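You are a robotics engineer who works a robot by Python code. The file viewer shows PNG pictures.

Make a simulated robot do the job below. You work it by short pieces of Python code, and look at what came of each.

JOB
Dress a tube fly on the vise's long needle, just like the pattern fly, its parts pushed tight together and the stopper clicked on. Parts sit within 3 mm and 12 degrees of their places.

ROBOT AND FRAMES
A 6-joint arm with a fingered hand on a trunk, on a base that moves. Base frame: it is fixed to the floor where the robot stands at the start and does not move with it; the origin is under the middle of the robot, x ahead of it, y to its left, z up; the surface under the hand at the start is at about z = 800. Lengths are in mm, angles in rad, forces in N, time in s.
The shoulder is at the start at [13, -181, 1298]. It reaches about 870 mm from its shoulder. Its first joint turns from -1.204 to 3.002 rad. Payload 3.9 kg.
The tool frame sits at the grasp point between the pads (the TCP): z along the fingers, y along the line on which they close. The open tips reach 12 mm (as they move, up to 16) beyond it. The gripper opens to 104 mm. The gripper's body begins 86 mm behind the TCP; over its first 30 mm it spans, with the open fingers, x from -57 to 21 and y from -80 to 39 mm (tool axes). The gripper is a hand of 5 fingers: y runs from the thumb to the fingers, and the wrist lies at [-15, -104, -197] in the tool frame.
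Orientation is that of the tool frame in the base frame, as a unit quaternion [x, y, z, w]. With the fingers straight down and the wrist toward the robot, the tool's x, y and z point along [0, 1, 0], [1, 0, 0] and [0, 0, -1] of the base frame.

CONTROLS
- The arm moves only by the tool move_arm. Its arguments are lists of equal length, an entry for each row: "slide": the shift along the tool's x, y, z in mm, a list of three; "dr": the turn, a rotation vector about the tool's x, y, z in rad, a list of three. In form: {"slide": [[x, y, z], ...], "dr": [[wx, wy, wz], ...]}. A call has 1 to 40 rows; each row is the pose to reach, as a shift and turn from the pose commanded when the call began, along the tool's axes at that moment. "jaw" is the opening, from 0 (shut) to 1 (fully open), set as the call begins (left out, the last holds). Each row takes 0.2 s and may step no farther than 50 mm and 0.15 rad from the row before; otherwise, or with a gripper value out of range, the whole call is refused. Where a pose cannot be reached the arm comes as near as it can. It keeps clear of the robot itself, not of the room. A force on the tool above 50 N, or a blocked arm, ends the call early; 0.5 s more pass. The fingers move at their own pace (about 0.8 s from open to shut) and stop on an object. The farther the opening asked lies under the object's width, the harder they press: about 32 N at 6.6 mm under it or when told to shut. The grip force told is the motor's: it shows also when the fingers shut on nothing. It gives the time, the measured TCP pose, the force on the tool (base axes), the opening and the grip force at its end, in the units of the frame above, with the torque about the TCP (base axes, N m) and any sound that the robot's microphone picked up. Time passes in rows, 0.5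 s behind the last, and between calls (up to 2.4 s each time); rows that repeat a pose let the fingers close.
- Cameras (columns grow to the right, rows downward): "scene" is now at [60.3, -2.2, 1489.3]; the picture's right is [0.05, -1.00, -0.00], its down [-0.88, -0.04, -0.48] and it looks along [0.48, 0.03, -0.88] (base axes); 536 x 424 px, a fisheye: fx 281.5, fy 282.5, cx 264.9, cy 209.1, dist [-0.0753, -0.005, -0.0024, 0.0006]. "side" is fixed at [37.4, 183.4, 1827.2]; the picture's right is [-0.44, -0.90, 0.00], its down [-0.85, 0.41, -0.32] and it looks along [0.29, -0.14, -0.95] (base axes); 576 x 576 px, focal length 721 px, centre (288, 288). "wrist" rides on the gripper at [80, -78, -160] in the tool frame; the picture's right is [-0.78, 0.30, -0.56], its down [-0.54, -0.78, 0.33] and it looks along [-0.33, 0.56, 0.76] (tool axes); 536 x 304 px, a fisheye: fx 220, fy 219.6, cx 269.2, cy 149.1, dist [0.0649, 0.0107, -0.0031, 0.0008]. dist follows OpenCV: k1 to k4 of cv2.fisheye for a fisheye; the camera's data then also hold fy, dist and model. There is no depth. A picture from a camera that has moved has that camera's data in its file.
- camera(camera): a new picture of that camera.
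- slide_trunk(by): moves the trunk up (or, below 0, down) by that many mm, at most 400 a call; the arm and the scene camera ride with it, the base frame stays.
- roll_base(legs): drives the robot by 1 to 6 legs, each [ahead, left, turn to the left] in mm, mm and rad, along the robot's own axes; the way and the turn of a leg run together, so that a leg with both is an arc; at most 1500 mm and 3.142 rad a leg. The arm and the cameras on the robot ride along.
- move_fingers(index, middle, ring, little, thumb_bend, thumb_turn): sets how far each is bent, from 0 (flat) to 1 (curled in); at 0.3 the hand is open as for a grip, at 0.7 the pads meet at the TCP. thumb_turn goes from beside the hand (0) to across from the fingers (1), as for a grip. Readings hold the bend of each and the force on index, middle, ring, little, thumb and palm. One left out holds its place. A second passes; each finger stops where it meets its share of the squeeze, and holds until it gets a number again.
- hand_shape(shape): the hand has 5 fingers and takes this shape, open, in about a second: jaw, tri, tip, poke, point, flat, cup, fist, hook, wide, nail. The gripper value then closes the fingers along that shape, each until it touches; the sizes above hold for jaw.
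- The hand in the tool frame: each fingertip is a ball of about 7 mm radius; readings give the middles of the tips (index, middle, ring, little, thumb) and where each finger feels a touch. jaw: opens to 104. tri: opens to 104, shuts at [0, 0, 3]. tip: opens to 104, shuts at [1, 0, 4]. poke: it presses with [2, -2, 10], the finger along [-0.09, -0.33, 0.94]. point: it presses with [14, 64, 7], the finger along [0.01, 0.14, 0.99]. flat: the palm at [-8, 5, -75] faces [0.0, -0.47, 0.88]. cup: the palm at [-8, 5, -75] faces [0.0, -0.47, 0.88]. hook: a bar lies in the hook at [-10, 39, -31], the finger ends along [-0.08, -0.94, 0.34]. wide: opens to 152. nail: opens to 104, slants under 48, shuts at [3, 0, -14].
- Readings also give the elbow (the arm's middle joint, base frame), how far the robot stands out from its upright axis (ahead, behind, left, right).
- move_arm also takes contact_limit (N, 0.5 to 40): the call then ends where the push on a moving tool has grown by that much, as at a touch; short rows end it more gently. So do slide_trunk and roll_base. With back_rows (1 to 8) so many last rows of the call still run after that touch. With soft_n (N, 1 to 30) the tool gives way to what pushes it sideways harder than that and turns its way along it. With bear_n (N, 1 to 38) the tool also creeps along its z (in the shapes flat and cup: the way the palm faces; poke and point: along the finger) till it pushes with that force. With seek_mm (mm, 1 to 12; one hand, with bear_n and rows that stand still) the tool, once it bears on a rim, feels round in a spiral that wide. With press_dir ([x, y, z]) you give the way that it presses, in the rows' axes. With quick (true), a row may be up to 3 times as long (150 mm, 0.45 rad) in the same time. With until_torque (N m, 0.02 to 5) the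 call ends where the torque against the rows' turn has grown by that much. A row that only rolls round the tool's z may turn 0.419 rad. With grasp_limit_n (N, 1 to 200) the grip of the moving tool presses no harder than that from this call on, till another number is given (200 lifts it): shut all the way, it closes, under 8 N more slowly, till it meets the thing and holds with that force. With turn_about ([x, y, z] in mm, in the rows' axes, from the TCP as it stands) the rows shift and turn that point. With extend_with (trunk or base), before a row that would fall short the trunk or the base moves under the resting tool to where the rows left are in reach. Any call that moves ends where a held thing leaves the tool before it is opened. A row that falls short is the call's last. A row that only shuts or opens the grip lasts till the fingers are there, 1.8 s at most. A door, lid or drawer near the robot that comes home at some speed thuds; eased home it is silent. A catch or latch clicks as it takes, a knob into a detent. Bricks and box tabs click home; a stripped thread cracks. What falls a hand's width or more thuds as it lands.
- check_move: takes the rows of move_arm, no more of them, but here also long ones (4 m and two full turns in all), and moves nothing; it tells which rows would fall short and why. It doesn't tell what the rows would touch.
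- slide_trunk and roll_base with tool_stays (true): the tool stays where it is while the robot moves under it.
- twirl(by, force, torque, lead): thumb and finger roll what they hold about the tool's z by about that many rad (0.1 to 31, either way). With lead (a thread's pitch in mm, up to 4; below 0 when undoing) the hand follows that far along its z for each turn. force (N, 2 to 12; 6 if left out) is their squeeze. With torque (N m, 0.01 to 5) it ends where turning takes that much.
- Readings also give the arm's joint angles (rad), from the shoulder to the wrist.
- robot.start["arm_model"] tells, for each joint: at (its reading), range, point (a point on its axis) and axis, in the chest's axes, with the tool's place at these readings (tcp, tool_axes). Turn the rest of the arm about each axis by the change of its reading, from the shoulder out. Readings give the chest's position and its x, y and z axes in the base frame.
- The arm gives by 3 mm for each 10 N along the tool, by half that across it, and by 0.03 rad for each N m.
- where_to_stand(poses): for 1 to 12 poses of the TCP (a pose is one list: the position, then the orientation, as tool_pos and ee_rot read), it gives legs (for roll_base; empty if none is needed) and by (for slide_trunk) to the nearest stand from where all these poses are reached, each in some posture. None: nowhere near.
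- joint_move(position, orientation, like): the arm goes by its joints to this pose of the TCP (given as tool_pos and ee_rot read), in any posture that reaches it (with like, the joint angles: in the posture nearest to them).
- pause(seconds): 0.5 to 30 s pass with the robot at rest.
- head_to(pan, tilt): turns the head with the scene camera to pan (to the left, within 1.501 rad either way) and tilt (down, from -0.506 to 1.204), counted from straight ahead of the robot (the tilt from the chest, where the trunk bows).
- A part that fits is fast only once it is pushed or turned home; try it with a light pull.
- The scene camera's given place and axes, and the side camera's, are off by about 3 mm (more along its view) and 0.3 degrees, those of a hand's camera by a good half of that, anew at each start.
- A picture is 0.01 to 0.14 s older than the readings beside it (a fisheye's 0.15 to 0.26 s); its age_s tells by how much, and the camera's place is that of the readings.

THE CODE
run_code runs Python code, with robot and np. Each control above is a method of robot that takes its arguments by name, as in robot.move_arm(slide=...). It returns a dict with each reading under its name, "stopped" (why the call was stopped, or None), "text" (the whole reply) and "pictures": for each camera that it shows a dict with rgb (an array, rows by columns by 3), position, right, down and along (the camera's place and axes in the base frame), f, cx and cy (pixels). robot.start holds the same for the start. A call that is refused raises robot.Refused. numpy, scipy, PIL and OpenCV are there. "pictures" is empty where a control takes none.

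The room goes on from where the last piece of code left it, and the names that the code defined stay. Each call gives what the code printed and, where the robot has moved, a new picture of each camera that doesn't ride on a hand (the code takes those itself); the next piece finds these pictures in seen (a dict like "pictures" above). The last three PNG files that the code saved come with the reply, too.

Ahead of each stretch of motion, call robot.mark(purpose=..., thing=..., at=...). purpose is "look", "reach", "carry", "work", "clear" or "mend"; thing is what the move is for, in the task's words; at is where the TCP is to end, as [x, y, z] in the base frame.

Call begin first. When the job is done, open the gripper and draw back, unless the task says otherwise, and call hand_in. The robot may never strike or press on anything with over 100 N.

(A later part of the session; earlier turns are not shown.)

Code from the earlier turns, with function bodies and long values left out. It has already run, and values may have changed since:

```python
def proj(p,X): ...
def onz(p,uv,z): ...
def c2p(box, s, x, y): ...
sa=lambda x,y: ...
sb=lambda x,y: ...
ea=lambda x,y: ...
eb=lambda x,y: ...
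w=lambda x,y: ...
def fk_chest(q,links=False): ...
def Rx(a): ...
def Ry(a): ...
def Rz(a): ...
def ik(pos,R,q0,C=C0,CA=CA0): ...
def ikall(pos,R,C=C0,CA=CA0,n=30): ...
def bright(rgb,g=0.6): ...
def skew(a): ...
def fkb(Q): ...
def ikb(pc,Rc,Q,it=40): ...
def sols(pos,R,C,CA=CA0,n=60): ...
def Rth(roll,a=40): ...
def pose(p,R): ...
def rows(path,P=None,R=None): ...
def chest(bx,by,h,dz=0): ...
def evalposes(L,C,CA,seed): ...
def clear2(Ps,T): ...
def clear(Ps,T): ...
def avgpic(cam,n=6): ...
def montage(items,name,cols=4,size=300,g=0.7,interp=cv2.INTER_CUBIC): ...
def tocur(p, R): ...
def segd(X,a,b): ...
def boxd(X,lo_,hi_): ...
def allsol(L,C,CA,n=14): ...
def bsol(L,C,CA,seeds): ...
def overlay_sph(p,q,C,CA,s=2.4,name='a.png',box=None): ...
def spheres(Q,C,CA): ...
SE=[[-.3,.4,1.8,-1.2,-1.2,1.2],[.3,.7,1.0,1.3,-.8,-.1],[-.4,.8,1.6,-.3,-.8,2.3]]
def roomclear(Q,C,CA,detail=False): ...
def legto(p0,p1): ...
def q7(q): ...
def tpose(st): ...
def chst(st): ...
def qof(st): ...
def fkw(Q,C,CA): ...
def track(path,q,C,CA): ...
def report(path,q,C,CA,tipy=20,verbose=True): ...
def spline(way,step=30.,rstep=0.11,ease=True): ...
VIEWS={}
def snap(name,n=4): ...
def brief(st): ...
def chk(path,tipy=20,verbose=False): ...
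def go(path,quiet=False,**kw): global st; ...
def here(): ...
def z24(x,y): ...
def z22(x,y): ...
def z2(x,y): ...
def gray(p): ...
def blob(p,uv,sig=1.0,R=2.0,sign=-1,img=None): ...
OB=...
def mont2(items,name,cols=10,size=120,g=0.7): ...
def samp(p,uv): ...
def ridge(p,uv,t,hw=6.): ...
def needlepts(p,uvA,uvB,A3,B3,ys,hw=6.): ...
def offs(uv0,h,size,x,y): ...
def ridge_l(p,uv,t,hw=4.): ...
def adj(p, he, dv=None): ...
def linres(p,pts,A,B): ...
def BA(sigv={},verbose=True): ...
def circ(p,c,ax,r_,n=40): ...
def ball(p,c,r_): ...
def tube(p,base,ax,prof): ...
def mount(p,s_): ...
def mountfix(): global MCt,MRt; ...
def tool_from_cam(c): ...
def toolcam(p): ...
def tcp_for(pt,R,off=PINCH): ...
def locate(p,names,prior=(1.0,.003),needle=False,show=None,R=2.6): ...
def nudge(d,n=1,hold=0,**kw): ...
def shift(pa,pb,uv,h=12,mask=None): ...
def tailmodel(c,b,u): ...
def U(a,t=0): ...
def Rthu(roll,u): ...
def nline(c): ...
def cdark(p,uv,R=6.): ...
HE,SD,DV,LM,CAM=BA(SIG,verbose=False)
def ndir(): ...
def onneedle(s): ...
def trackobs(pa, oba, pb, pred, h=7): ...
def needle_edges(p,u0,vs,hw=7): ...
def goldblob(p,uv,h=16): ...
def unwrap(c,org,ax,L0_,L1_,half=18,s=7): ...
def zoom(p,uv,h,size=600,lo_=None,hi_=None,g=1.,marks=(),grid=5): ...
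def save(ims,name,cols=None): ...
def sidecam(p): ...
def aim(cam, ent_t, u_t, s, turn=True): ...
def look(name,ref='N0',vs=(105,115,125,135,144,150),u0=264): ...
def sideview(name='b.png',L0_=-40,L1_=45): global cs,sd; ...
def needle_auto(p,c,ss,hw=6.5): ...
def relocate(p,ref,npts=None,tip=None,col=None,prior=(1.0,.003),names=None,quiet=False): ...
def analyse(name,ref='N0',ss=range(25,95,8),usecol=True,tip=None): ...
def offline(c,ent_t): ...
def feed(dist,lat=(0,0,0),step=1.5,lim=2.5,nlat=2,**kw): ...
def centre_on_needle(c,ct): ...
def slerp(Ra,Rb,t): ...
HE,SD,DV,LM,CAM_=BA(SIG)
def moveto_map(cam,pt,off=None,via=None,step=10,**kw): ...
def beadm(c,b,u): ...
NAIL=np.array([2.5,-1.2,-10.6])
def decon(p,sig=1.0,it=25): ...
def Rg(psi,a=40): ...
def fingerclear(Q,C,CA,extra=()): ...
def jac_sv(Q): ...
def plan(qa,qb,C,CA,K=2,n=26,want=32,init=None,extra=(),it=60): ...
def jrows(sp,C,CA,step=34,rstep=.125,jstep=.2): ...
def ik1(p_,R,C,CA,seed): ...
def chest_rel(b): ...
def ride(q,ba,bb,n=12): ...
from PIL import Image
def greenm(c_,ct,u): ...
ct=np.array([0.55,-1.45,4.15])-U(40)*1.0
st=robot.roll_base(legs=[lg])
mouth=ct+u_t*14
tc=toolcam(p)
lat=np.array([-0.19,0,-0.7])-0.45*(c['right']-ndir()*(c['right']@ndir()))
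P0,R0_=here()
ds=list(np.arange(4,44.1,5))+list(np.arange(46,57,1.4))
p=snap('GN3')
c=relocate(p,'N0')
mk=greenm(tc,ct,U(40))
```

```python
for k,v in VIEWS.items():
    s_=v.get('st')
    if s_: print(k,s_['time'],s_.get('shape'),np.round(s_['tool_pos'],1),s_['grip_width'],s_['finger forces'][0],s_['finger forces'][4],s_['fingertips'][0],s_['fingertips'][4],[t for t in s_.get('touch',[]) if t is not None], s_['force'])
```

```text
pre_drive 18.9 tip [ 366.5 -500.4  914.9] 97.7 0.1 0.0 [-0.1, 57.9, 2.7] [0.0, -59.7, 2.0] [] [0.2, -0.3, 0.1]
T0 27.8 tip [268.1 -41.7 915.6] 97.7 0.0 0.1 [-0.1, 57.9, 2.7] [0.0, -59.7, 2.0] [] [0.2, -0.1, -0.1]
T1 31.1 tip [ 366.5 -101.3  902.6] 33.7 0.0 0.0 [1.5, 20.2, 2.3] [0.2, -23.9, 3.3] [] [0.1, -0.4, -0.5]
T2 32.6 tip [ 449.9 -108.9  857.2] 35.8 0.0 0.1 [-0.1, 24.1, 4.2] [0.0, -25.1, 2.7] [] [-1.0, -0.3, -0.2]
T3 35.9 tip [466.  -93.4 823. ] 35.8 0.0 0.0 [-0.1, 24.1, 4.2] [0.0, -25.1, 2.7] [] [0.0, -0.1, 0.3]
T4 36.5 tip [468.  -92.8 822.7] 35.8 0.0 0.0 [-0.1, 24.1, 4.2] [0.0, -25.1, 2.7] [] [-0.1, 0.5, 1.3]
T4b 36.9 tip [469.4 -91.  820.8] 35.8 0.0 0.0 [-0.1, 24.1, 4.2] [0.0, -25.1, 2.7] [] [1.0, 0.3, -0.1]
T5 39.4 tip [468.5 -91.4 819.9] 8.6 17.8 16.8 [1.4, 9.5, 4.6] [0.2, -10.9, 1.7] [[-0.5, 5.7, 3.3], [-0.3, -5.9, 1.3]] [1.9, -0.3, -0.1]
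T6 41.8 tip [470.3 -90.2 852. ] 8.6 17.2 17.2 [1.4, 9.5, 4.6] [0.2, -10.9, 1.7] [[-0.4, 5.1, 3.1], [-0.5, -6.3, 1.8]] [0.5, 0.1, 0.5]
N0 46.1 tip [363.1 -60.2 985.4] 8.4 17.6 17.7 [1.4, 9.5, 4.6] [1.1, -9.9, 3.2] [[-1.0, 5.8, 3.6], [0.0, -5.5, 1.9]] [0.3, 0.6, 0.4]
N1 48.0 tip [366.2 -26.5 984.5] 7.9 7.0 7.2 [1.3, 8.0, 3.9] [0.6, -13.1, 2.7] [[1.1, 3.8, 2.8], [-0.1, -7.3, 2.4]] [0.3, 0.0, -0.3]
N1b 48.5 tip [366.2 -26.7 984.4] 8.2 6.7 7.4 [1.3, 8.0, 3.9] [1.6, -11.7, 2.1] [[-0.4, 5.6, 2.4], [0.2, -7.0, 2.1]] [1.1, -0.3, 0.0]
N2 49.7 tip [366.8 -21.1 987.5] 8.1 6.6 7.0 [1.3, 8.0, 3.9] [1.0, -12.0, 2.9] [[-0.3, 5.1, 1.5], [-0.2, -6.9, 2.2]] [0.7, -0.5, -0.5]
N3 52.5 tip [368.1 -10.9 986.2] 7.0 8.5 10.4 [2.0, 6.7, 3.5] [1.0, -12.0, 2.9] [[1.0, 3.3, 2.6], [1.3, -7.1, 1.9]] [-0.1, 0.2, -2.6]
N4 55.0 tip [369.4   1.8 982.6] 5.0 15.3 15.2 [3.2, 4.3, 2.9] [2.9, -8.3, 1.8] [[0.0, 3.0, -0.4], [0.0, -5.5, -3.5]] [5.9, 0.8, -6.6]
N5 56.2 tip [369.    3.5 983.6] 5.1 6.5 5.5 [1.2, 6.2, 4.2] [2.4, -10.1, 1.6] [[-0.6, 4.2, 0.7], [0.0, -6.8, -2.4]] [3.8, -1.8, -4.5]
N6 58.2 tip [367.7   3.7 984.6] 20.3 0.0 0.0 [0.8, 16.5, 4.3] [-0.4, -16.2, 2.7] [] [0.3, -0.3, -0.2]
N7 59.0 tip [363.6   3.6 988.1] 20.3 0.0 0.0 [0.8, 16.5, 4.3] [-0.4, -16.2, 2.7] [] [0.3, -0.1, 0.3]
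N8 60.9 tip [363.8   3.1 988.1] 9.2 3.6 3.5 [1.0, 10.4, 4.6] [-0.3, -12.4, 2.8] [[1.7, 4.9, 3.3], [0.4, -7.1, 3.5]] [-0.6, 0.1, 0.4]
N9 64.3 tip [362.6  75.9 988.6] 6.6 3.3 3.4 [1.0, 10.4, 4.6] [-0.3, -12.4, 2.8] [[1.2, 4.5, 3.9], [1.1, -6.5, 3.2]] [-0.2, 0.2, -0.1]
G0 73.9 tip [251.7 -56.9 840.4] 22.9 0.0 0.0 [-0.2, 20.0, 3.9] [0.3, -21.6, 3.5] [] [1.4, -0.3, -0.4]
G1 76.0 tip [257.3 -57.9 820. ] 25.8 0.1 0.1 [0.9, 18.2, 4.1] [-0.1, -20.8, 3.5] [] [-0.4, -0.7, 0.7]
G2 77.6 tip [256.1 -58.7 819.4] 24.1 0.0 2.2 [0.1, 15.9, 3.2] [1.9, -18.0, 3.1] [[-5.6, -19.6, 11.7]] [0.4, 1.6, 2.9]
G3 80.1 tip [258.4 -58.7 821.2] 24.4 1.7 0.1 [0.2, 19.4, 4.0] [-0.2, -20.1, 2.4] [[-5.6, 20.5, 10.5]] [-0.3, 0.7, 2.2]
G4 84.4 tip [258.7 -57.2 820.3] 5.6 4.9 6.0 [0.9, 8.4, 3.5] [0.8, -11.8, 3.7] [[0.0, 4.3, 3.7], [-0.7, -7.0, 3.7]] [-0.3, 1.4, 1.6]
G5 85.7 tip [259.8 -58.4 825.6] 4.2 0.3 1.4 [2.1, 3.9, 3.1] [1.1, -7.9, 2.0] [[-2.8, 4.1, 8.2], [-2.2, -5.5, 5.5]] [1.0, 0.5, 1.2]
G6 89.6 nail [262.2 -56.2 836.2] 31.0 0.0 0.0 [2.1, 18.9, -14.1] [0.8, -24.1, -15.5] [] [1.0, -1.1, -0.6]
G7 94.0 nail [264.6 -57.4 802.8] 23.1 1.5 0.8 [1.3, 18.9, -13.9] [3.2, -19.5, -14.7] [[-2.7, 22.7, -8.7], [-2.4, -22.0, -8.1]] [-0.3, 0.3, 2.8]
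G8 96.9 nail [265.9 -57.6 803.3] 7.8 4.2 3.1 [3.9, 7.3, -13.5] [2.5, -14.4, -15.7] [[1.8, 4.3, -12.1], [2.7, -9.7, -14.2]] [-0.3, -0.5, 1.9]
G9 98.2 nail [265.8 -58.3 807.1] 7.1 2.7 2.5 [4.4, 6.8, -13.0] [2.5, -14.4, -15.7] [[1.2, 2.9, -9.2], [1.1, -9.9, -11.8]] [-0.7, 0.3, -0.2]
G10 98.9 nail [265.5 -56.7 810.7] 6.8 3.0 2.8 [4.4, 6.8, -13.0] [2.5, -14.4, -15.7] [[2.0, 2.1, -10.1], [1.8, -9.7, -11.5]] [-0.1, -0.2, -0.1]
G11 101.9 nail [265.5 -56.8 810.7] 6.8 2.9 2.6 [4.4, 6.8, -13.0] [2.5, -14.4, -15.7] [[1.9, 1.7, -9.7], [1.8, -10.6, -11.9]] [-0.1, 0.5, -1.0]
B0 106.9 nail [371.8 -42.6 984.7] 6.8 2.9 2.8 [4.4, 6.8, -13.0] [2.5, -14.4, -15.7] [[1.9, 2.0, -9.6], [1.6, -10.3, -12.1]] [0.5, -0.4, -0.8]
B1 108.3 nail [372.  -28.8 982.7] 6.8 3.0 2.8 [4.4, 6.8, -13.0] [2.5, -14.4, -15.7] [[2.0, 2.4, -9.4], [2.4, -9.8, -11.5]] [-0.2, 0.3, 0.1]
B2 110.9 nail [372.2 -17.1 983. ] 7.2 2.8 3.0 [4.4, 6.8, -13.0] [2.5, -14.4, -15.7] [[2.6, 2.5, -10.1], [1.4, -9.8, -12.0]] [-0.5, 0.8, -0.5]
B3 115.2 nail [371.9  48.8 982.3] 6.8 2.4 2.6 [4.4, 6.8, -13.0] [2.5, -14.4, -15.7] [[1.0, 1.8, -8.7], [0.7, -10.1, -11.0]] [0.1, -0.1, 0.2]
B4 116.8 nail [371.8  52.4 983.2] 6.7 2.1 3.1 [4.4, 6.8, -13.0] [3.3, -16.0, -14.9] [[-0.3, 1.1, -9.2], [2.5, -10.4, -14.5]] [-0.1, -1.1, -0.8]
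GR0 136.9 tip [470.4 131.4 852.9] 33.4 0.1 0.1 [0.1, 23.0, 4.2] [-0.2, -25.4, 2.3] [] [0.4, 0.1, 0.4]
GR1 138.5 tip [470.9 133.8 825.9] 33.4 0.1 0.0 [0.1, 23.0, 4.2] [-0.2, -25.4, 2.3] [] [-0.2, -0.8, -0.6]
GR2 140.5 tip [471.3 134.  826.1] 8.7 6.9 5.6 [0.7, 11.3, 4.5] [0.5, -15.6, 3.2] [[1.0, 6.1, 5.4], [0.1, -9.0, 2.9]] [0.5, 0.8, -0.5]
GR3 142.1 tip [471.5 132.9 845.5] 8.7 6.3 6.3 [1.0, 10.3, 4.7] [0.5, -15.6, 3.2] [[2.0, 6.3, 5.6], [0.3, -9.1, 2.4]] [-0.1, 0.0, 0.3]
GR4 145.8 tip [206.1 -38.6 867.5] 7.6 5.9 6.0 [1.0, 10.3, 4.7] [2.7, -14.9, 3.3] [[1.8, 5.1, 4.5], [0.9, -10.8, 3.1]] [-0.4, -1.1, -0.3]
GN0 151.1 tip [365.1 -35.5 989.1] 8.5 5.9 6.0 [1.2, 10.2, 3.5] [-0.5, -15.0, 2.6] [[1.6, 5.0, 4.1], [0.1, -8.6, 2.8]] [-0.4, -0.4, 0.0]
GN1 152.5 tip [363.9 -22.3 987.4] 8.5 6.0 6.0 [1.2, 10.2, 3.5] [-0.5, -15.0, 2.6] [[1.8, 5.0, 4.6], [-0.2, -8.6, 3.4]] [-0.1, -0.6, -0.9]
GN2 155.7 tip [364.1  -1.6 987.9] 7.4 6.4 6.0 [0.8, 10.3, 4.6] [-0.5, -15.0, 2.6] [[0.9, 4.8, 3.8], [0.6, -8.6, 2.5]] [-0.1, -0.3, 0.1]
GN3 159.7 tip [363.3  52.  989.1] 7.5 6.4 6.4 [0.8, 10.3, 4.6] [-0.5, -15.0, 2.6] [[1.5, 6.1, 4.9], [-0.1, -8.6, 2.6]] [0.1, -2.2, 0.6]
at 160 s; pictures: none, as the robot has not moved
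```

```python
C,CA=chst(st); qa=qof(st)
org=np.r_[LM['orh'][:2],812.8]
for psi in (-110,-100,-90,-80,-70,-60,-50,-40):
    R=Rg(psi,32); L=[(tcp_for(org,R,NAIL),R),(tcp_for(org+[0,0,40],R,NAIL),R)]
    s_,Q_,D=bsol(L,C,CA,SE); print(psi,s_.round(2),Q_[0],D[0])
print({k:v for k,v in VIEWS['G7']['st'].items() if k in('joint angles','ee_rot')})
```

```text
-110 [1.59 1.98] [-0.13  0.55  1.45 -0.29 -1.37  2.52] [1.93 4.51 3.07 1.59]
-100 [1.59 2.13] [-0.22  0.6   1.5  -0.26 -1.23  2.46] [2.17 4.93 3.06 1.59]
-90 [1.59 2.2 ] [-0.32  0.67  1.54 -0.22 -1.08  2.41] [2.37 5.39 3.01 1.59]
-80 [1.59 2.18] [-0.4   0.74  1.55 -0.19 -0.9   2.37] [2.52 5.88 2.67 1.59]
-70 [1.59 1.76] [-0.48  0.81  1.53 -0.18 -0.72  2.34] [2.66 6.32 2.17 1.59]
-60 [1.58 1.19] [-0.54  0.88  1.49 -0.17 -0.52  2.3 ] [2.47 6.69 1.58 1.59]
-50 [0.96 0.58] [-0.56  0.92  1.43 -0.15 -0.31  2.22] [2.35 6.95 0.96 1.59]
-40 [ 0.55 -9.  ] [-0.56  0.95  1.39  0.07 -0.15  1.92] [2.36 7.1  0.55 1.59]
{'ee_rot': [0.96, 0.042, 0.278, -0.011], 'joint angles': [-0.271, 0.499, 0.0, 1.637, -0.367, -1.134, 2.278]}
at 160 s; pictures: none, as the robot has not moved
```

```python
P0,R0_=here(); n_=ndir(); wb=R0_[:,2]-n_*(R0_[:,2]@n_); wb/=np.linalg.norm(wb); print(wb)
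Ro=Rg(-85,32); preO=tcp_for(org+[0,0,46],Ro,NAIL)
b1=P0-wb*22+[0,-3,0]; b2=P0-wb*48+[0,-30,-6]
way=[(P0,R0_),(b1,R0_),(b2,slerp(R0_,Ro,.12)),((b2+preO)/2+[-14,0,0],slerp(R0_,Ro,.56)),(preO,Ro)]
path=[(P0,R0_)]*2+spline(way[:2],step=8,ease=False)[:-1]+spline(way[1:],step=24)
EXTRA=[(onneedle(42),onneedle(102),8)]
Q=chk(path,verbose=True); print(fingerclear(Q,C,CA).round())
```

```text
[ 0.81  0.01 -0.58]
0 [363.  52. 989.] [ 0.02  0.22  1.48 -1.64 -0.97  1.33] e0.0 m0.62 sv76 body55 room25 tips-6 dq0.01
1 [363.  52. 989.] [ 0.02  0.22  1.48 -1.64 -0.97  1.33] e0.0 m0.62 sv76 body55 room25 tips-6 dq0.00
2 [357.  51. 993.] [ 0.    0.23  1.52 -1.63 -0.97  1.31] e0.0 m0.63 sv76 body56 room32 tips0 dq0.03
3 [351.  50. 998.] [-0.01  0.23  1.55 -1.61 -0.97  1.29] e0.0 m0.63 sv77 body57 room40 tips7 dq0.03
4 [ 339.   41. 1006.] [-0.04  0.24  1.62 -1.54 -1.    1.27] e0.0 m0.64 sv78 body60 room57 tips21 dq0.07
5 [ 332.   32. 1009.] [-0.06  0.25  1.67 -1.47 -1.04  1.26] e0.0 m0.66 sv79 body64 room66 tips29 dq0.07
6 [ 324.   22. 1011.] [-0.07  0.27  1.71 -1.4  -1.08  1.26] e0.0 m0.67 sv81 body68 room70 tips36 dq0.08
7 [ 317.   11. 1009.] [-0.09  0.29  1.74 -1.32 -1.12  1.29] e0.0 m0.69 sv83 body73 room74 tips42 dq0.08
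8 [ 310.    0. 1002.] [-0.11  0.31  1.77 -1.24 -1.17  1.33] e0.0 m0.71 sv86 body78 room79 tips44 dq0.08
9 [303. -11. 990.] [-0.12  0.33  1.78 -1.17 -1.21  1.4 ] e0.0 m0.73 sv88 body84 room77 tips47 dq0.08
10 [296. -22. 975.] [-0.15  0.36  1.79 -1.08 -1.25  1.48] e0.0 m0.72 sv90 body90 room75 tips55 dq0.08
11 [290. -33. 959.] [-0.17  0.39  1.79 -1.   -1.28  1.57] e0.0 m0.72 sv91 body98 room74 tips68 dq0.09
12 [284. -45. 942.] [-0.2   0.43  1.79 -0.9  -1.31  1.66] e0.0 m0.70 sv92 body107 room78 tips84 dq0.10
13 [280. -56. 928.] [-0.22  0.47  1.79 -0.8  -1.32  1.76] e0.0 m0.69 sv91 body118 room88 tips101 dq0.10
14 [277. -68. 915.] [-0.26  0.53  1.79 -0.69 -1.33  1.86] e0.0 m0.68 sv89 body130 room100 tips118 dq0.11
15 [274. -80. 903.] [-0.29  0.58  1.79 -0.58 -1.32  1.97] e0.0 m0.68 sv84 body143 room106 tips132 dq0.11
16 [271. -91. 892.] [-0.32  0.64  1.79 -0.47 -1.31  2.07] e0.0 m0.70 sv79 body156 room108 tips145 dq0.11
17 [ 269. -101.  881.] [-0.36  0.7   1.78 -0.37 -1.28  2.18] e0.0 m0.73 sv75 body167 room109 tips156 dq0.10
18 [ 267. -110.  871.] [-0.39  0.75  1.77 -0.28 -1.24  2.27] e0.0 m0.73 sv71 body178 room109 tips166 dq0.09
19 [ 266. -119.  862.] [-0.42  0.8   1.75 -0.2  -1.19  2.35] e0.0 m0.65 sv68 body187 room98 tips175 dq0.08
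20 [ 265. -126.  854.] [-0.45  0.84  1.73 -0.14 -1.14  2.42] e0.0 m0.58 sv67 body193 room88 tips183 dq0.07
21 [ 265. -131.  848.] [-0.46  0.86  1.72 -0.09 -1.1   2.47] e0.0 m0.54 sv66 body198 room80 tips189 dq0.05
[ 4.  4.  6. 10. 21. 28. 36. 44. 45. 46. 54. 66. 78. 85. 82. 83. 76. 67. 59. 51. 46. 41.]
at 160 s; pictures: none, as the robot has not moved
```

```python
robot.mark(purpose='clear',thing='green body on the needle',at=b1.round().tolist())
go(path[:4],jaw=0.3,quiet=True); print(st['stopped'],st['grip_width'],st['force'])
assert st['stopped'] is None and st['grip_force']<1.5
robot.mark(purpose='reach',thing='orange hackle',at=tcp_for(org,Ro,NAIL).round().tolist())
go(path[4:])
st=robot.hand_shape(shape='nail'); brief(st)
sideview('b.png',-115,15)
p=snap('O0')
Image.fromarray(bright(p['rgb'],.8)).resize((1608,912),Image.BICUBIC).save('c.png')
```

```text
None 30.7 [0.9, 0.3, 0.1]
{'stopped': None, 'time': 165.9, 'tool_pos': [265.4, -131.2, 848.1], 'ee_rot': [0.96, 0.041, 0.277, -0.012], 'force': [0.7, -1.0, -0.2], 'moment': [0.02, 0.0, -0.02], 'grip_width': 30.7, 'grip_force': 0.0, 'finger forces': [0.0, 0.1, 0.1, 0.0, 0.1, 0.0]}
  tips [0.4, 22.8, 4.0] [-0.1, -24.5, 3.5] q [-0.457, 0.857, 0.0, 1.726, -0.099, -1.114, 2.463] trunk [-400.0, 57.0]
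   joints allow a turn about the tool's z of : [1.047, -1.047]
  err [ 0.28 -0.07 -0.39] [ 0.04 -0.19 -0.1 ]
{'stopped': None, 'time': 166.8, 'tool_pos': [265.5, -131.3, 848.2], 'ee_rot': [0.96, 0.042, 0.277, -0.011], 'force': [-1.1, -0.8, 0.2], 'moment': [0.01, -0.01, -0.01], 'grip_width': 92.2, 'grip_force': 0.1, 'finger forces': [0.1, 0.0, 0.0, 0.0, 0.0, 0.1]}
  tips [-0.1, 57.3, 2.1] [0.1, -57.9, 1.5] q [-0.456, 0.857, 0.0, 1.726, -0.101, -1.115, 2.459] trunk [-400.0, 57.0]
at 170 s; pictures: scene, side, b.png, c.png
```

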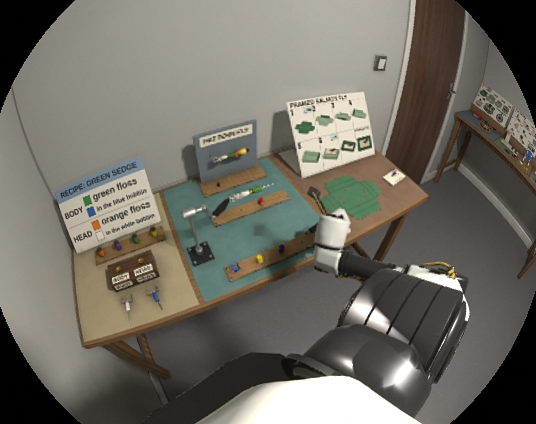

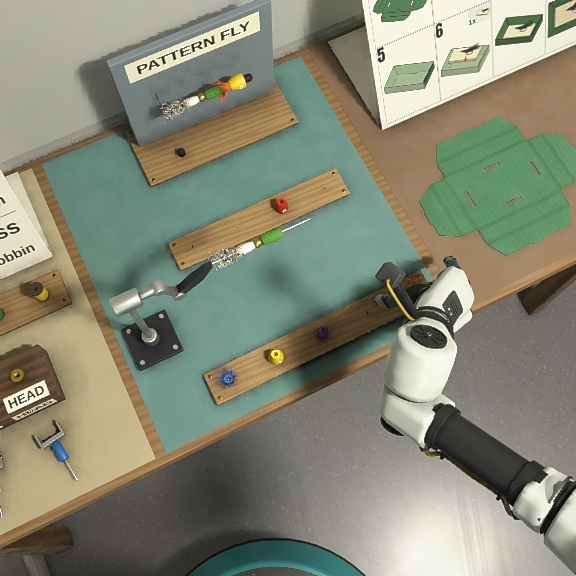

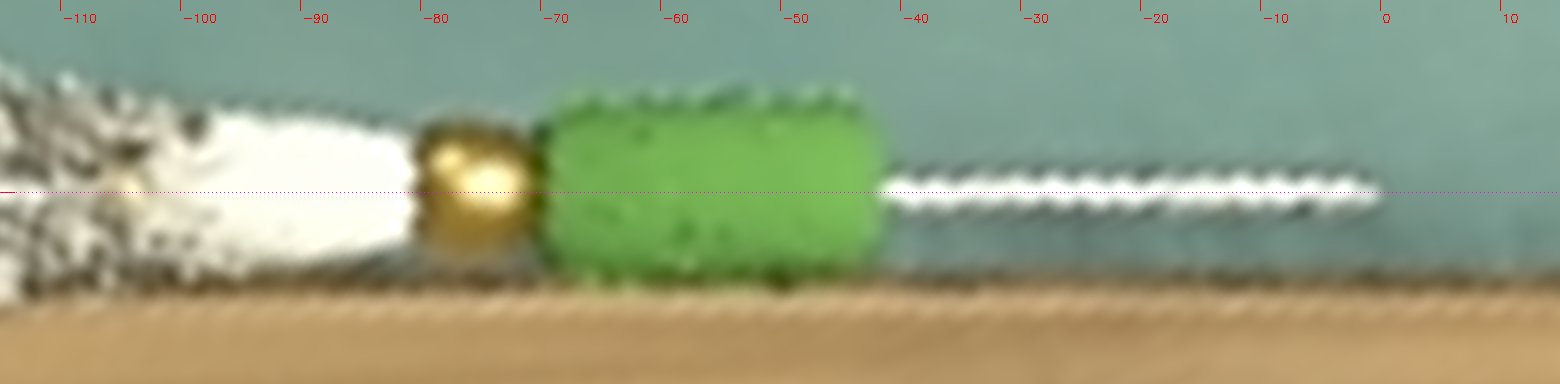

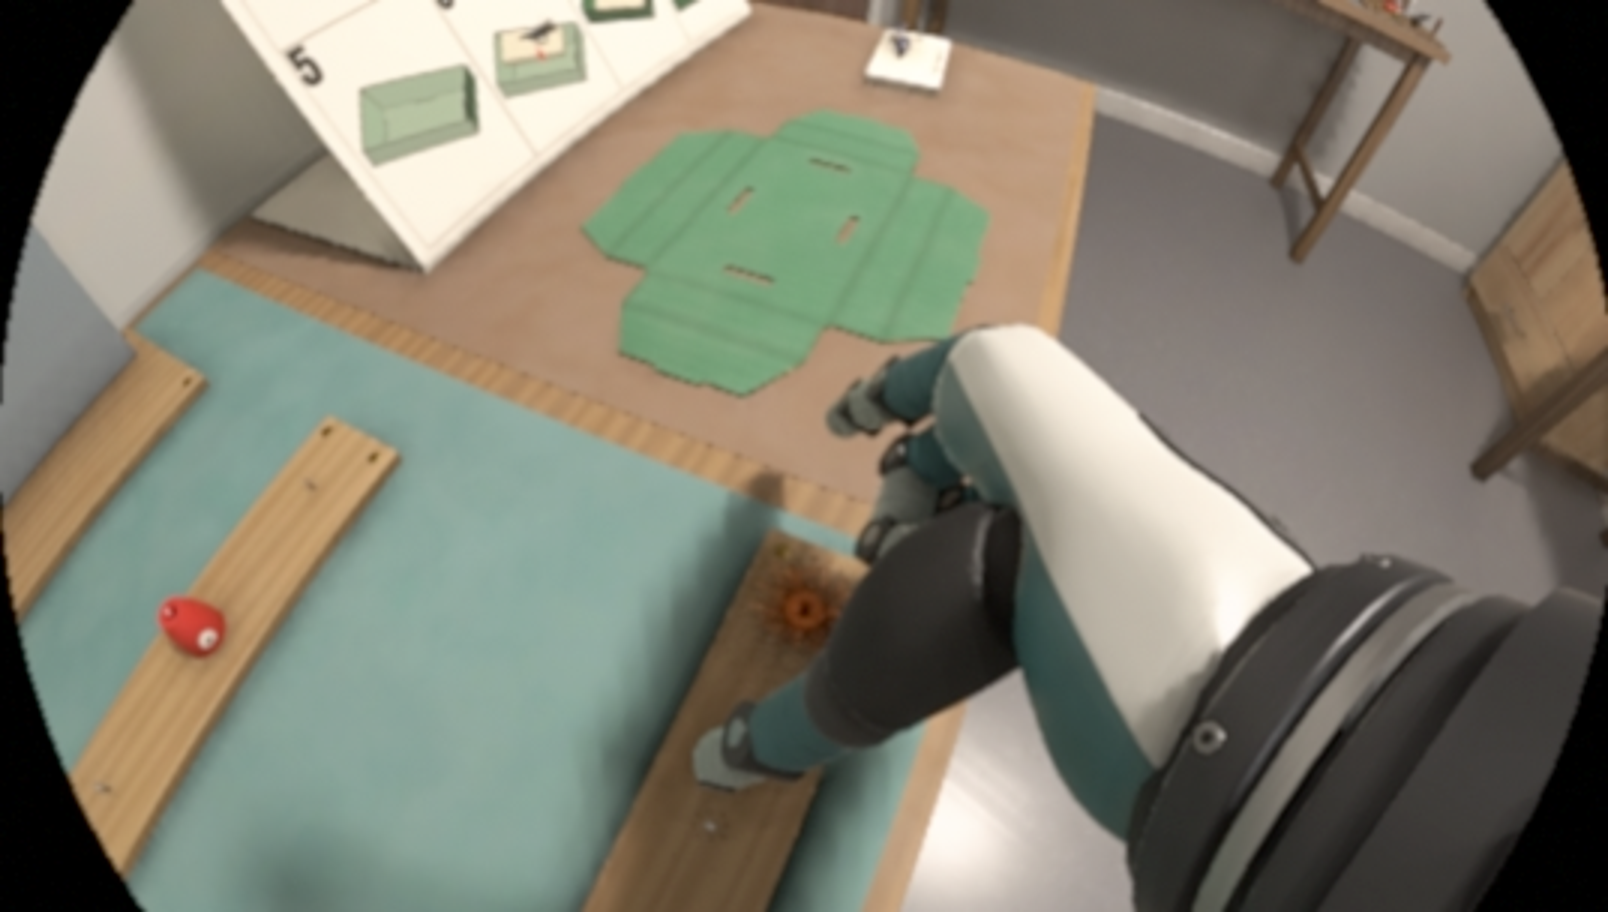

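```python
c,ob=locate(p,['fC','fD','pB','orh','d5'],R=3); CAM['O0']=c; OB['O0']=ob
P,R=tool_from_cam(c); print('TCP map',P,'reading',here()[0])
c2,ob2=locate(p,['fC','fD','pB','d5'],R=3); print('orh from this view',onz(c2,ob['orh'],817.6), ob['orh'])
ob_=np.r_[LM['orh'][:2],807.6]
mk=[proj(c,LM['orh'])]+[circ(c,ob_+[0,0,h],[0,0,1],6) for h in (0,10)]
save([zoom(p,(267,200),24,size=760,marks=mk),zoom(p,(267,200),24,size=760)],'a.png')
sd0=sidecam(seen['side']) if False else None
```

```text
locate [-0.38 -1.44  1.07  3.5   0.67  1.31] {'fC': [-0.2, 0.0], 'fD': [-0.3, -0.0], 'pB': [-0.3, -0.1], 'orh': [0.4, -0.3], 'd5': [1.5, 0.6]}
TCP map [ 266.67 -130.5   847.92] reading [ 265.5 -131.3  848.2]
locate [ 0.38 -0.69  0.03  4.95 -1.07 -2.9 ] {'fC': [0.1, -0.1], 'fD': [-0.2, -0.1], 'pB': [-0.4, 0.1], 'd5': [1.5, 0.3]}
orh from this view [ 262.5  -128.69  817.6 ] (np.float64(267.88009259420613), np.float64(202.94758088772437))
at 170 s; pictures: a.png
```

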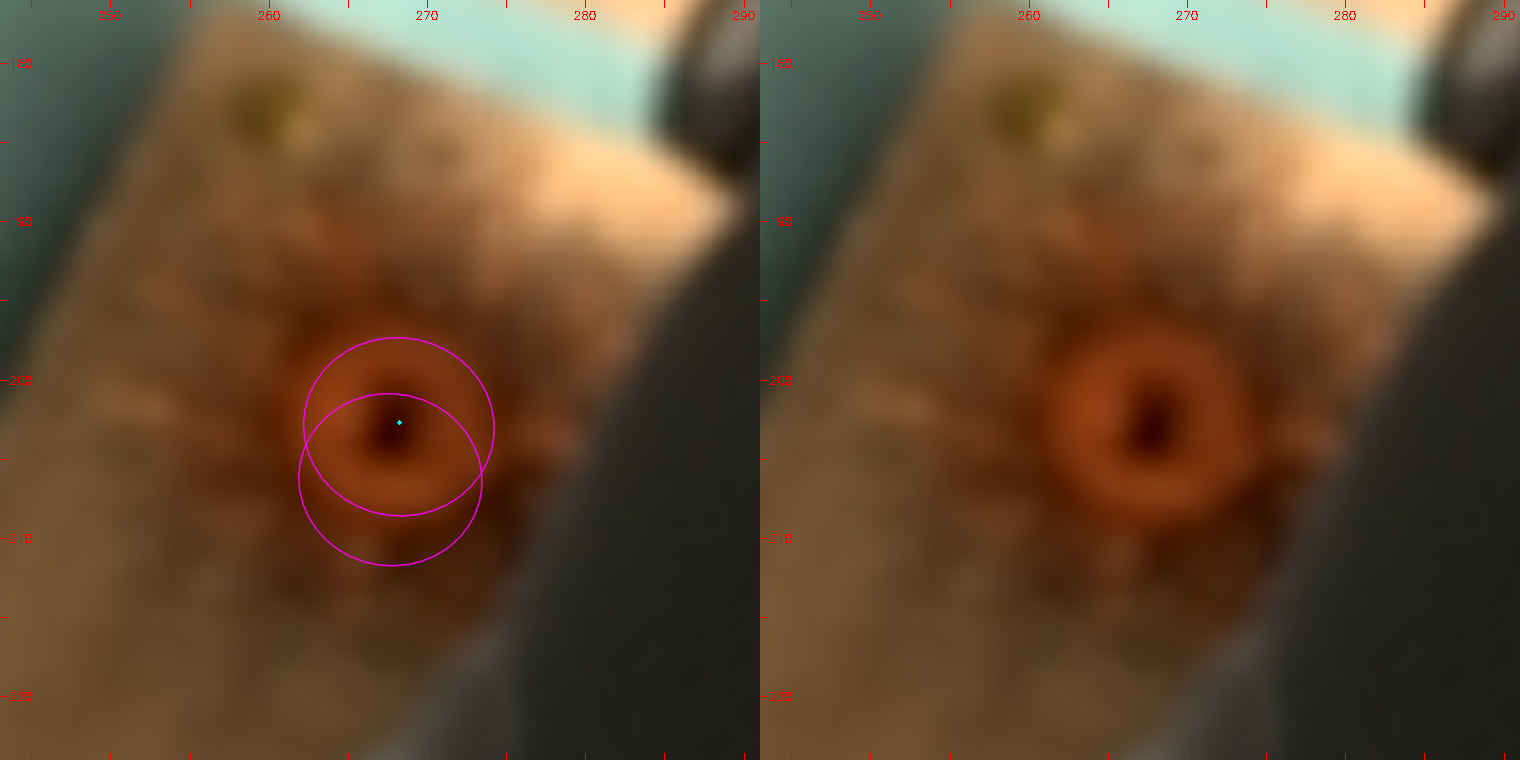

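```python
NAIL2=np.array([1.9,-1.5,-11.7])
oh=onz(c,(267.8,202.8),817.6); print(oh)
org=np.r_[oh[:2],812.8]
P,R=tool_from_cam(c); d=org+[0,0,5]-(P+R@NAIL2); P0,R0_=here(); print(d)
path=[(P0+d*np.array([min(1,f*3),min(1,f*3),f]),R0_) for f in (.06,.2,.38,.58,.76,.9,1,1)]
go(path,jaw=0.22)
p=snap('O1'); c=relocate(p,'O0',names=['fC','fD','pB','d5']); CAM['O1']=c
P,R=tool_from_cam(c); print('TCP map',P,'org in tool',R.T@(org-P))
ob_=np.r_[org[:2],807.6]; tips=np.array(st['fingertips'])
mk=[proj(c,oh)]+[circ(c,ob_+[0,0,h],[0,0,1],6.3) for h in (0,10)]+[ball(c,P+R@tips[0],5),ball(c,P+R@tips[4],5)]
save([zoom(p,(267,192),30,size=760,marks=mk),zoom(p,(267,192),30,size=760)],'a.png')
```

```text
[ 261.93 -130.17  817.6 ]
[ -0.01  -0.73 -41.04]
{'stopped': None, 'time': 173.8, 'tool_pos': [267.7, -131.7, 806.1], 'ee_rot': [0.96, 0.042, 0.277, -0.011], 'force': [0.6, 0.9, -0.5], 'moment': [-0.02, 0.01, -0.03], 'grip_width': 23.3, 'grip_force': 0.0, 'finger forces': [0.1, 0.0, 0.0, 0.0, 0.0, 0.0]}
  tips [3.1, 17.8, -13.9] [2.6, -19.9, -14.3] q [-0.367, 0.714, 0.0, 1.576, -0.204, -1.018, 2.391] trunk [-400.0, 57.0]
   joints allow a turn about the tool's z of : [1.222, -0.873]
  err [ 2.21  0.33 -1.06] [0. 0. 0.]
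reloc [ 0.38  0.29 -0.23  0.38  1.78  0.84] {'fC': [-0.3, 0.0], 'fD': [0.2, -0.1], 'pB': [0.1, 0.1]} col None line None
TCP map [ 265.66 -129.78  807.78] org in tool [-0.51  0.06 -6.24]
at 174 s; pictures: scene, side, a.png
```

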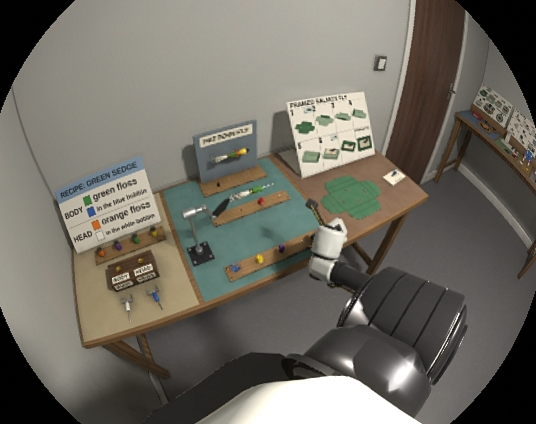

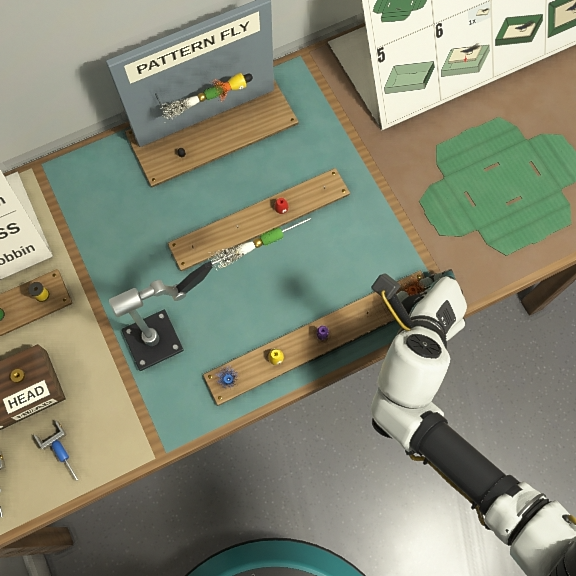

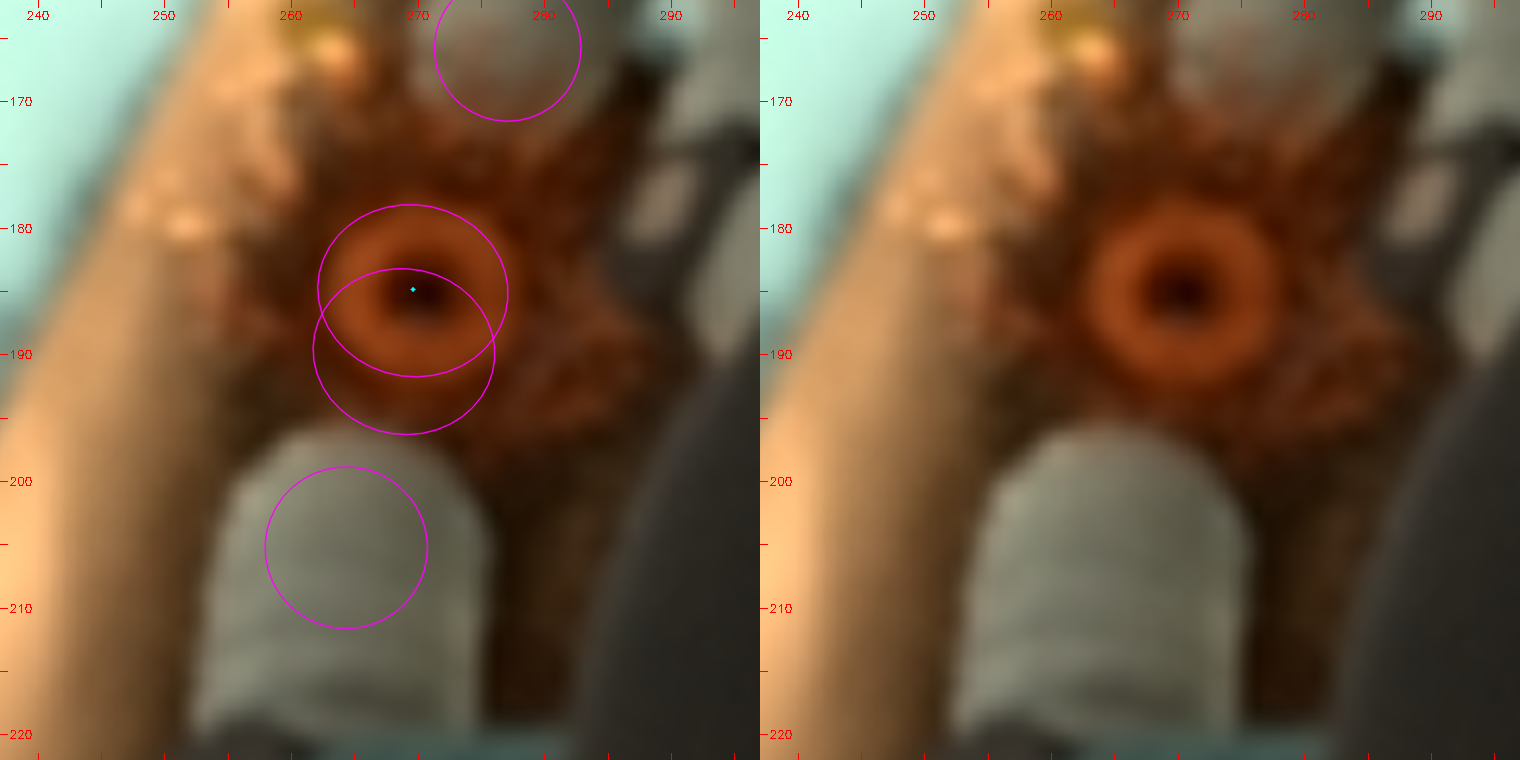

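```python
oh=onz(c,(270.35,185.0),817.6); org=np.r_[oh[:2],812.8]
d=org-(P+R@NAIL2); print(oh,d)
P0,R0_=here()
dd=np.array([d[0],d[1],d[2]+2.0])
go([(P0+dd*[1,1,.5],R0_),(P0+dd,R0_)]+[(P0+dd,R0_)]*3,bear_n=2,press_dir=(R0_.T@[0,0,-1]).tolist())
print(st['touch'])
p=snap('O2'); c=relocate(p,'O0',names=['fC','fD','pB','d5']); CAM['O2']=c
P,R=tool_from_cam(c); print('TCP map',P,'org in tool',R.T@(org-P))
ob_=np.r_[org[:2],807.6]; tips=np.array(st['fingertips'])
mk=[proj(c,oh)]+[circ(c,ob_+[0,0,h],[0,0,1],6.3) for h in (0,10)]+[ball(c,P+R@tips[0],5),ball(c,P+R@tips[4],5)]
save([zoom(p,(269,186),30,size=760,marks=mk),zoom(p,(269,186),30,size=760)],'a.png')
```

```text
[ 261.31 -130.29  817.6 ] [ 0.38 -1.59 -5.9 ]
{'stopped': None, 'time': 175.2, 'tool_pos': [266.5, -133.1, 802.8], 'ee_rot': [0.96, 0.042, 0.277, -0.011], 'force': [-0.3, -1.4, 5.3], 'moment': [-0.02, 0.05, 0.0], 'grip_width': 23.2, 'grip_force': 0.0, 'finger forces': [2.4, 0.0, 0.0, 0.0, 2.1, 0.0]}
  tips [2.0, 19.9, -13.5] [2.4, -18.7, -15.1] q [-0.354, 0.703, 0.0, 1.55, -0.215, -1.0, 2.386] trunk [-400.0, 57.0]
   mean force : [0.07, -0.57, 3.4]
   touch : [[-2.5, 21.9, -7.9], None, None, None, [-2.3, -22.2, -7.7]]
   joints allow a turn about the tool's z of : [1.222, -0.873]
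  err [-1.58  0.19  0.6 ] [0. 0. 0.]
[[-2.5, 21.9, -7.9], None, None, None, [-2.3, -22.2, -7.7]]
reloc [ 0.16  0.44 -0.38  0.74  1.9   1.09] {'fC': [-0.2, -0.0], 'fD': [0.1, -0.0], 'pB': [0.0, 0.1]} col None line None
TCP map [ 267.27 -131.57  802.54] org in tool [  0.55  -1.78 -11.79]
at 175 s; pictures: scene, side, a.png
```

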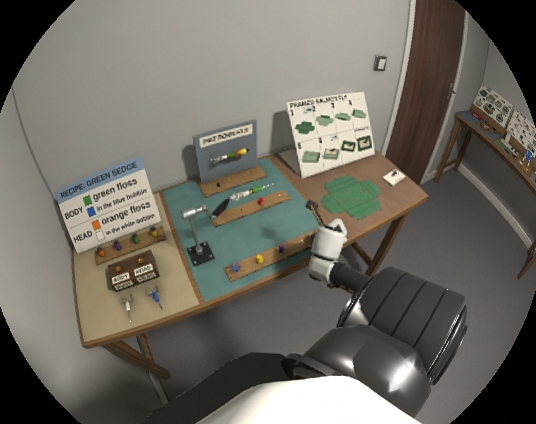

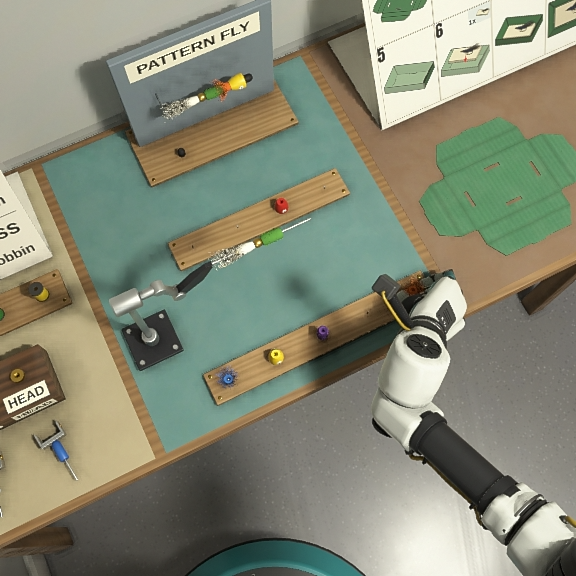

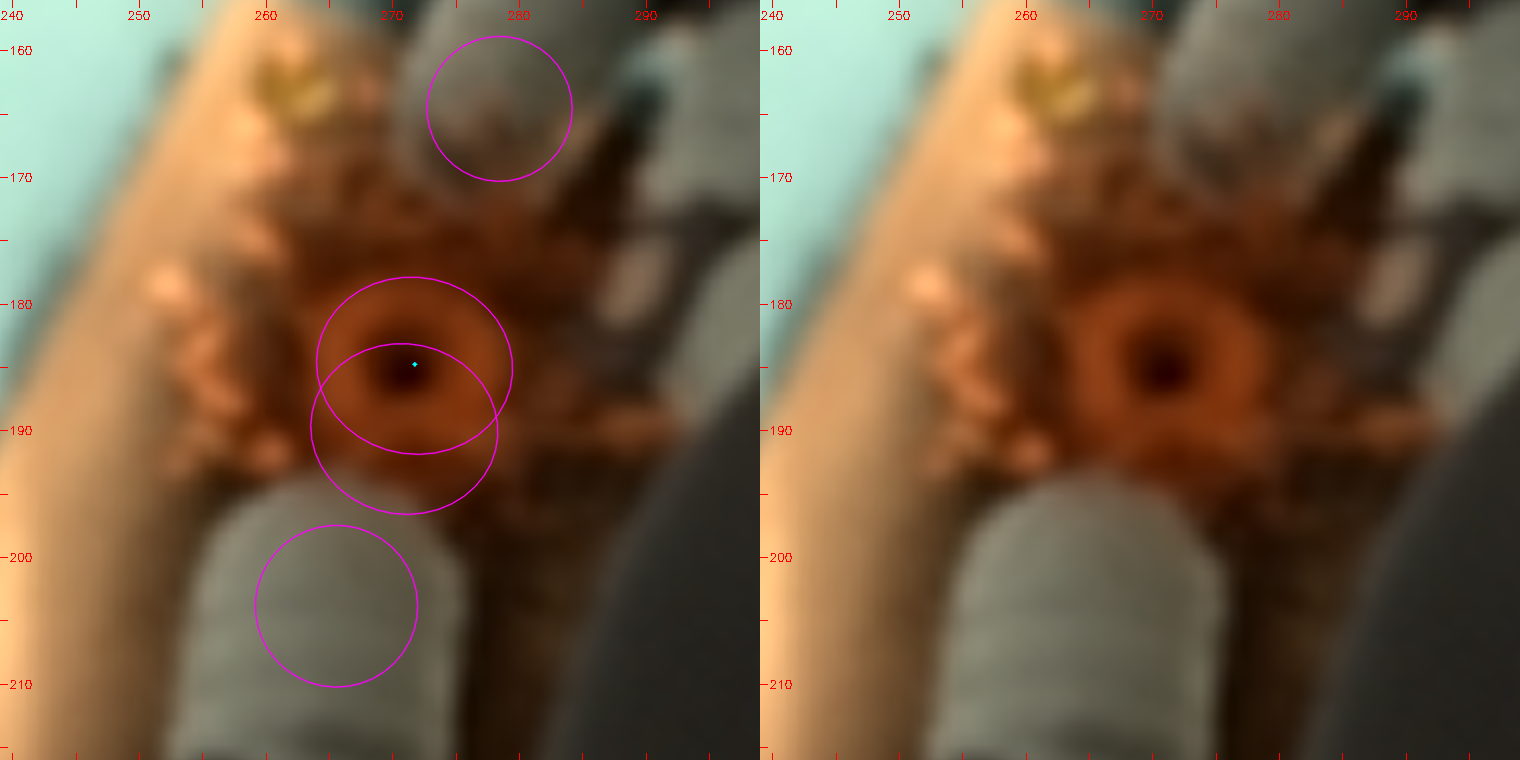

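```python
nudge([0,0,0.6],1,hold=2,jaw=0,grasp_limit_n=5)
print(st['touch'],st['bend'])
p=snap('O3'); c=relocate(p,'O0',names=['fC','fD','pB','d5']); CAM['O3']=c
P,R=tool_from_cam(c); print('TCP map',P,'org in tool',R.T@(org-P))
tips=np.array(st['fingertips'])
mk=[proj(c,oh)]+[circ(c,ob_+[0,0,h],[0,0,1],6.3) for h in (0,10)]+[ball(c,P+R@tips[0],5),ball(c,P+R@tips[4],5)]
save([zoom(p,(269,186),24,size=760,marks=mk),zoom(p,(269,186),24,size=760)],'a.png')
```

```text
{'stopped': None, 'time': 176.5, 'tool_pos': [266.2, -131.9, 801.8], 'ee_rot': [0.96, 0.043, 0.276, -0.011], 'force': [0.1, 1.9, 0.1], 'moment': [-0.02, -0.01, -0.01], 'grip_width': 8.6, 'grip_force': 3.4, 'finger forces': [4.4, 0.0, 0.0, 0.0, 5.1, 0.0]}
  tips [3.8, 9.1, -13.5] [3.5, -14.3, -16.5] q [-0.358, 0.705, 0.0, 1.555, -0.211, -1.002, 2.388] trunk [-400.0, 57.0]
   mean force : [0.0, 0.12, 1.52]
   touch : [[1.8, 5.7, -13.2], None, None, None, [3.2, -7.5, -15.5]]
   joints allow a turn about the tool's z of : [1.222, -0.873]
  err [-0.3  1.2 -1.6] [-0.04  0.11  0.11]
[[1.8, 5.7, -13.2], None, None, None, [3.2, -7.5, -15.5]] [0.75, 0.94, 0.97, 0.98, 0.5, 1.0]
reloc [ 0.46  0.31 -0.13  0.43  0.62 -0.71] {'fC': [-0.2, 0.0], 'fD': [0.1, -0.0], 'pB': [0.1, -0.0]} col None line None
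TCP map [ 267.06 -131.62  802.38] org in tool [  0.81  -1.81 -11.81]
at 177 s; pictures: scene, side, a.png
```

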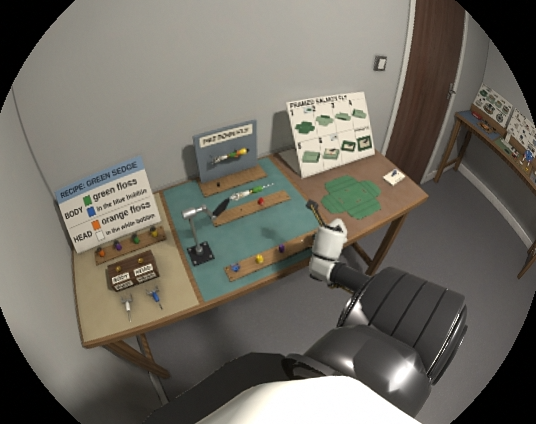

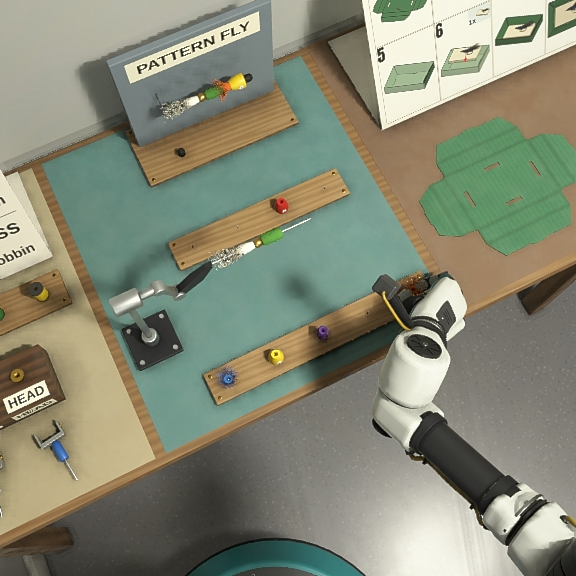

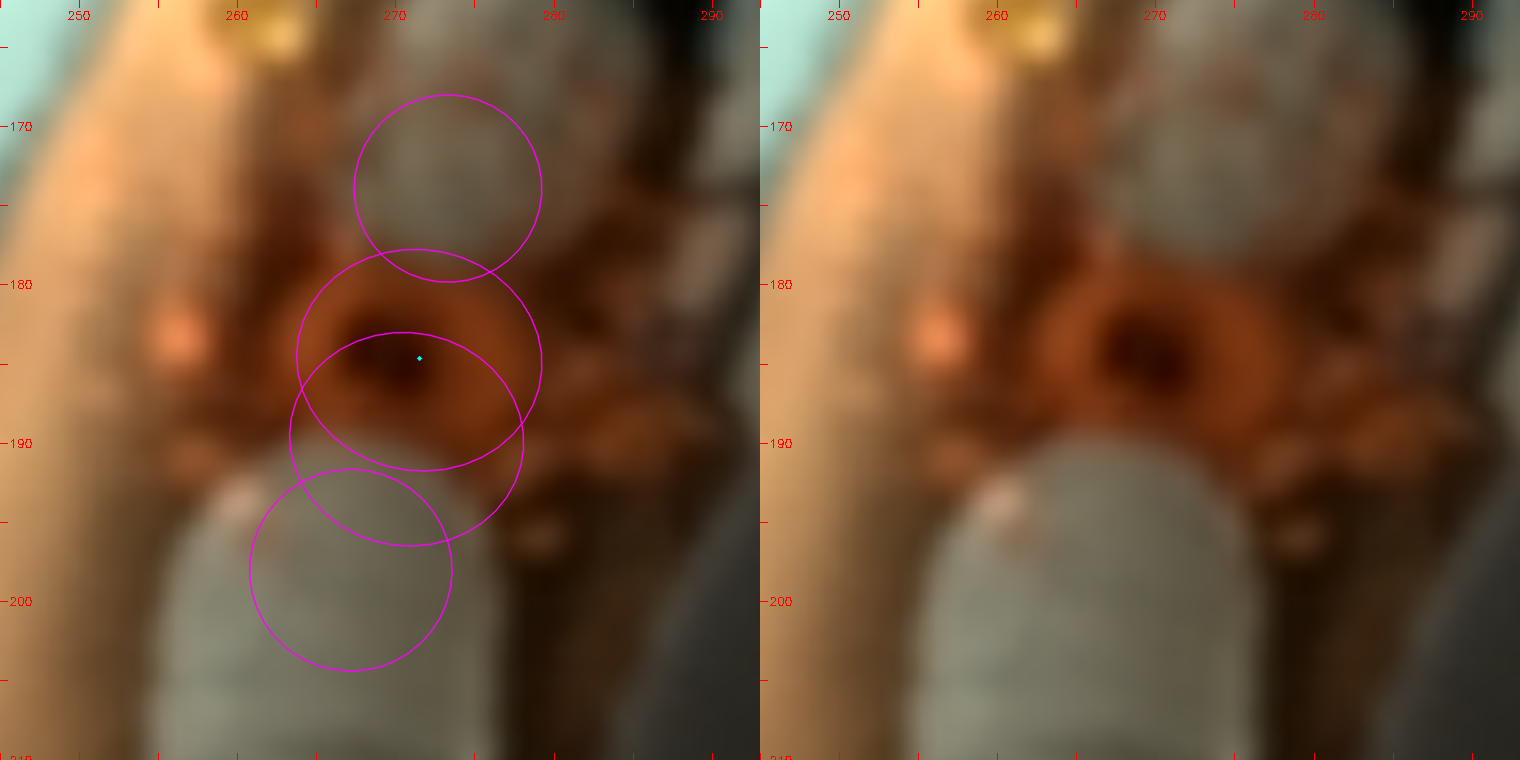

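```python
robot.mark(purpose='carry',thing='orange hackle',at=[365,-20,984])
P0,R0_=here()
go([(P0+[0,0,z],R0_) for z in (1.5,3.5,6)],contact_limit=5)
print(st['touch'],st['bend'])
p=snap('O4'); c=relocate(p,'O0',names=['fC','fD','pB','d5']); CAM['O4']=c
P,R=tool_from_cam(c); print('TCP map',P)
tips=np.array(st['fingertips'])
mk=[proj(c,oh)]+[circ(c,ob_+[0,0,h],[0,0,1],6.3) for h in (0,10)]+[ball(c,P+R@tips[0],5),ball(c,P+R@tips[4],5)]
save([zoom(p,(269,186),24,size=760,marks=mk),zoom(p,(269,186),24,size=760)],'a.png')
```

```text
{'stopped': None, 'time': 177.4, 'tool_pos': [267.3, -132.5, 806.9], 'ee_rot': [0.96, 0.041, 0.277, -0.011], 'force': [-0.3, 0.7, -0.6], 'moment': [-0.02, -0.01, -0.01], 'grip_width': 7.6, 'grip_force': 3.5, 'finger forces': [2.7, 0.0, 0.0, 0.0, 3.9, 0.0]}
  tips [3.3, 10.3, -14.5] [3.5, -14.0, -15.1] q [-0.367, 0.717, 0.0, 1.573, -0.202, -1.016, 2.391] trunk [-400.0, 57.0]
   touch : [[3.5, 3.9, -14.3], None, None, None, [2.6, -7.3, -14.5]]
   joints allow a turn about the tool's z of : [1.222, -0.873]
  err [ 1.1 -0.6 -0.9] [ 0.07 -0.11 -0.22]
[[3.5, 3.9, -14.3], None, None, None, [2.6, -7.3, -14.5]] [0.75, 0.97, 0.99, 1.0, 0.5, 1.0]
reloc [-0.33  0.32 -1.09  0.98  3.3  -0.92] {'fC': [-0.1, 0.1], 'fD': [0.1, 0.0], 'pB': [0.1, -0.0]} col None line None
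TCP map [ 265.96 -130.83  806.91]
at 177 s; pictures: scene, side, a.png
```

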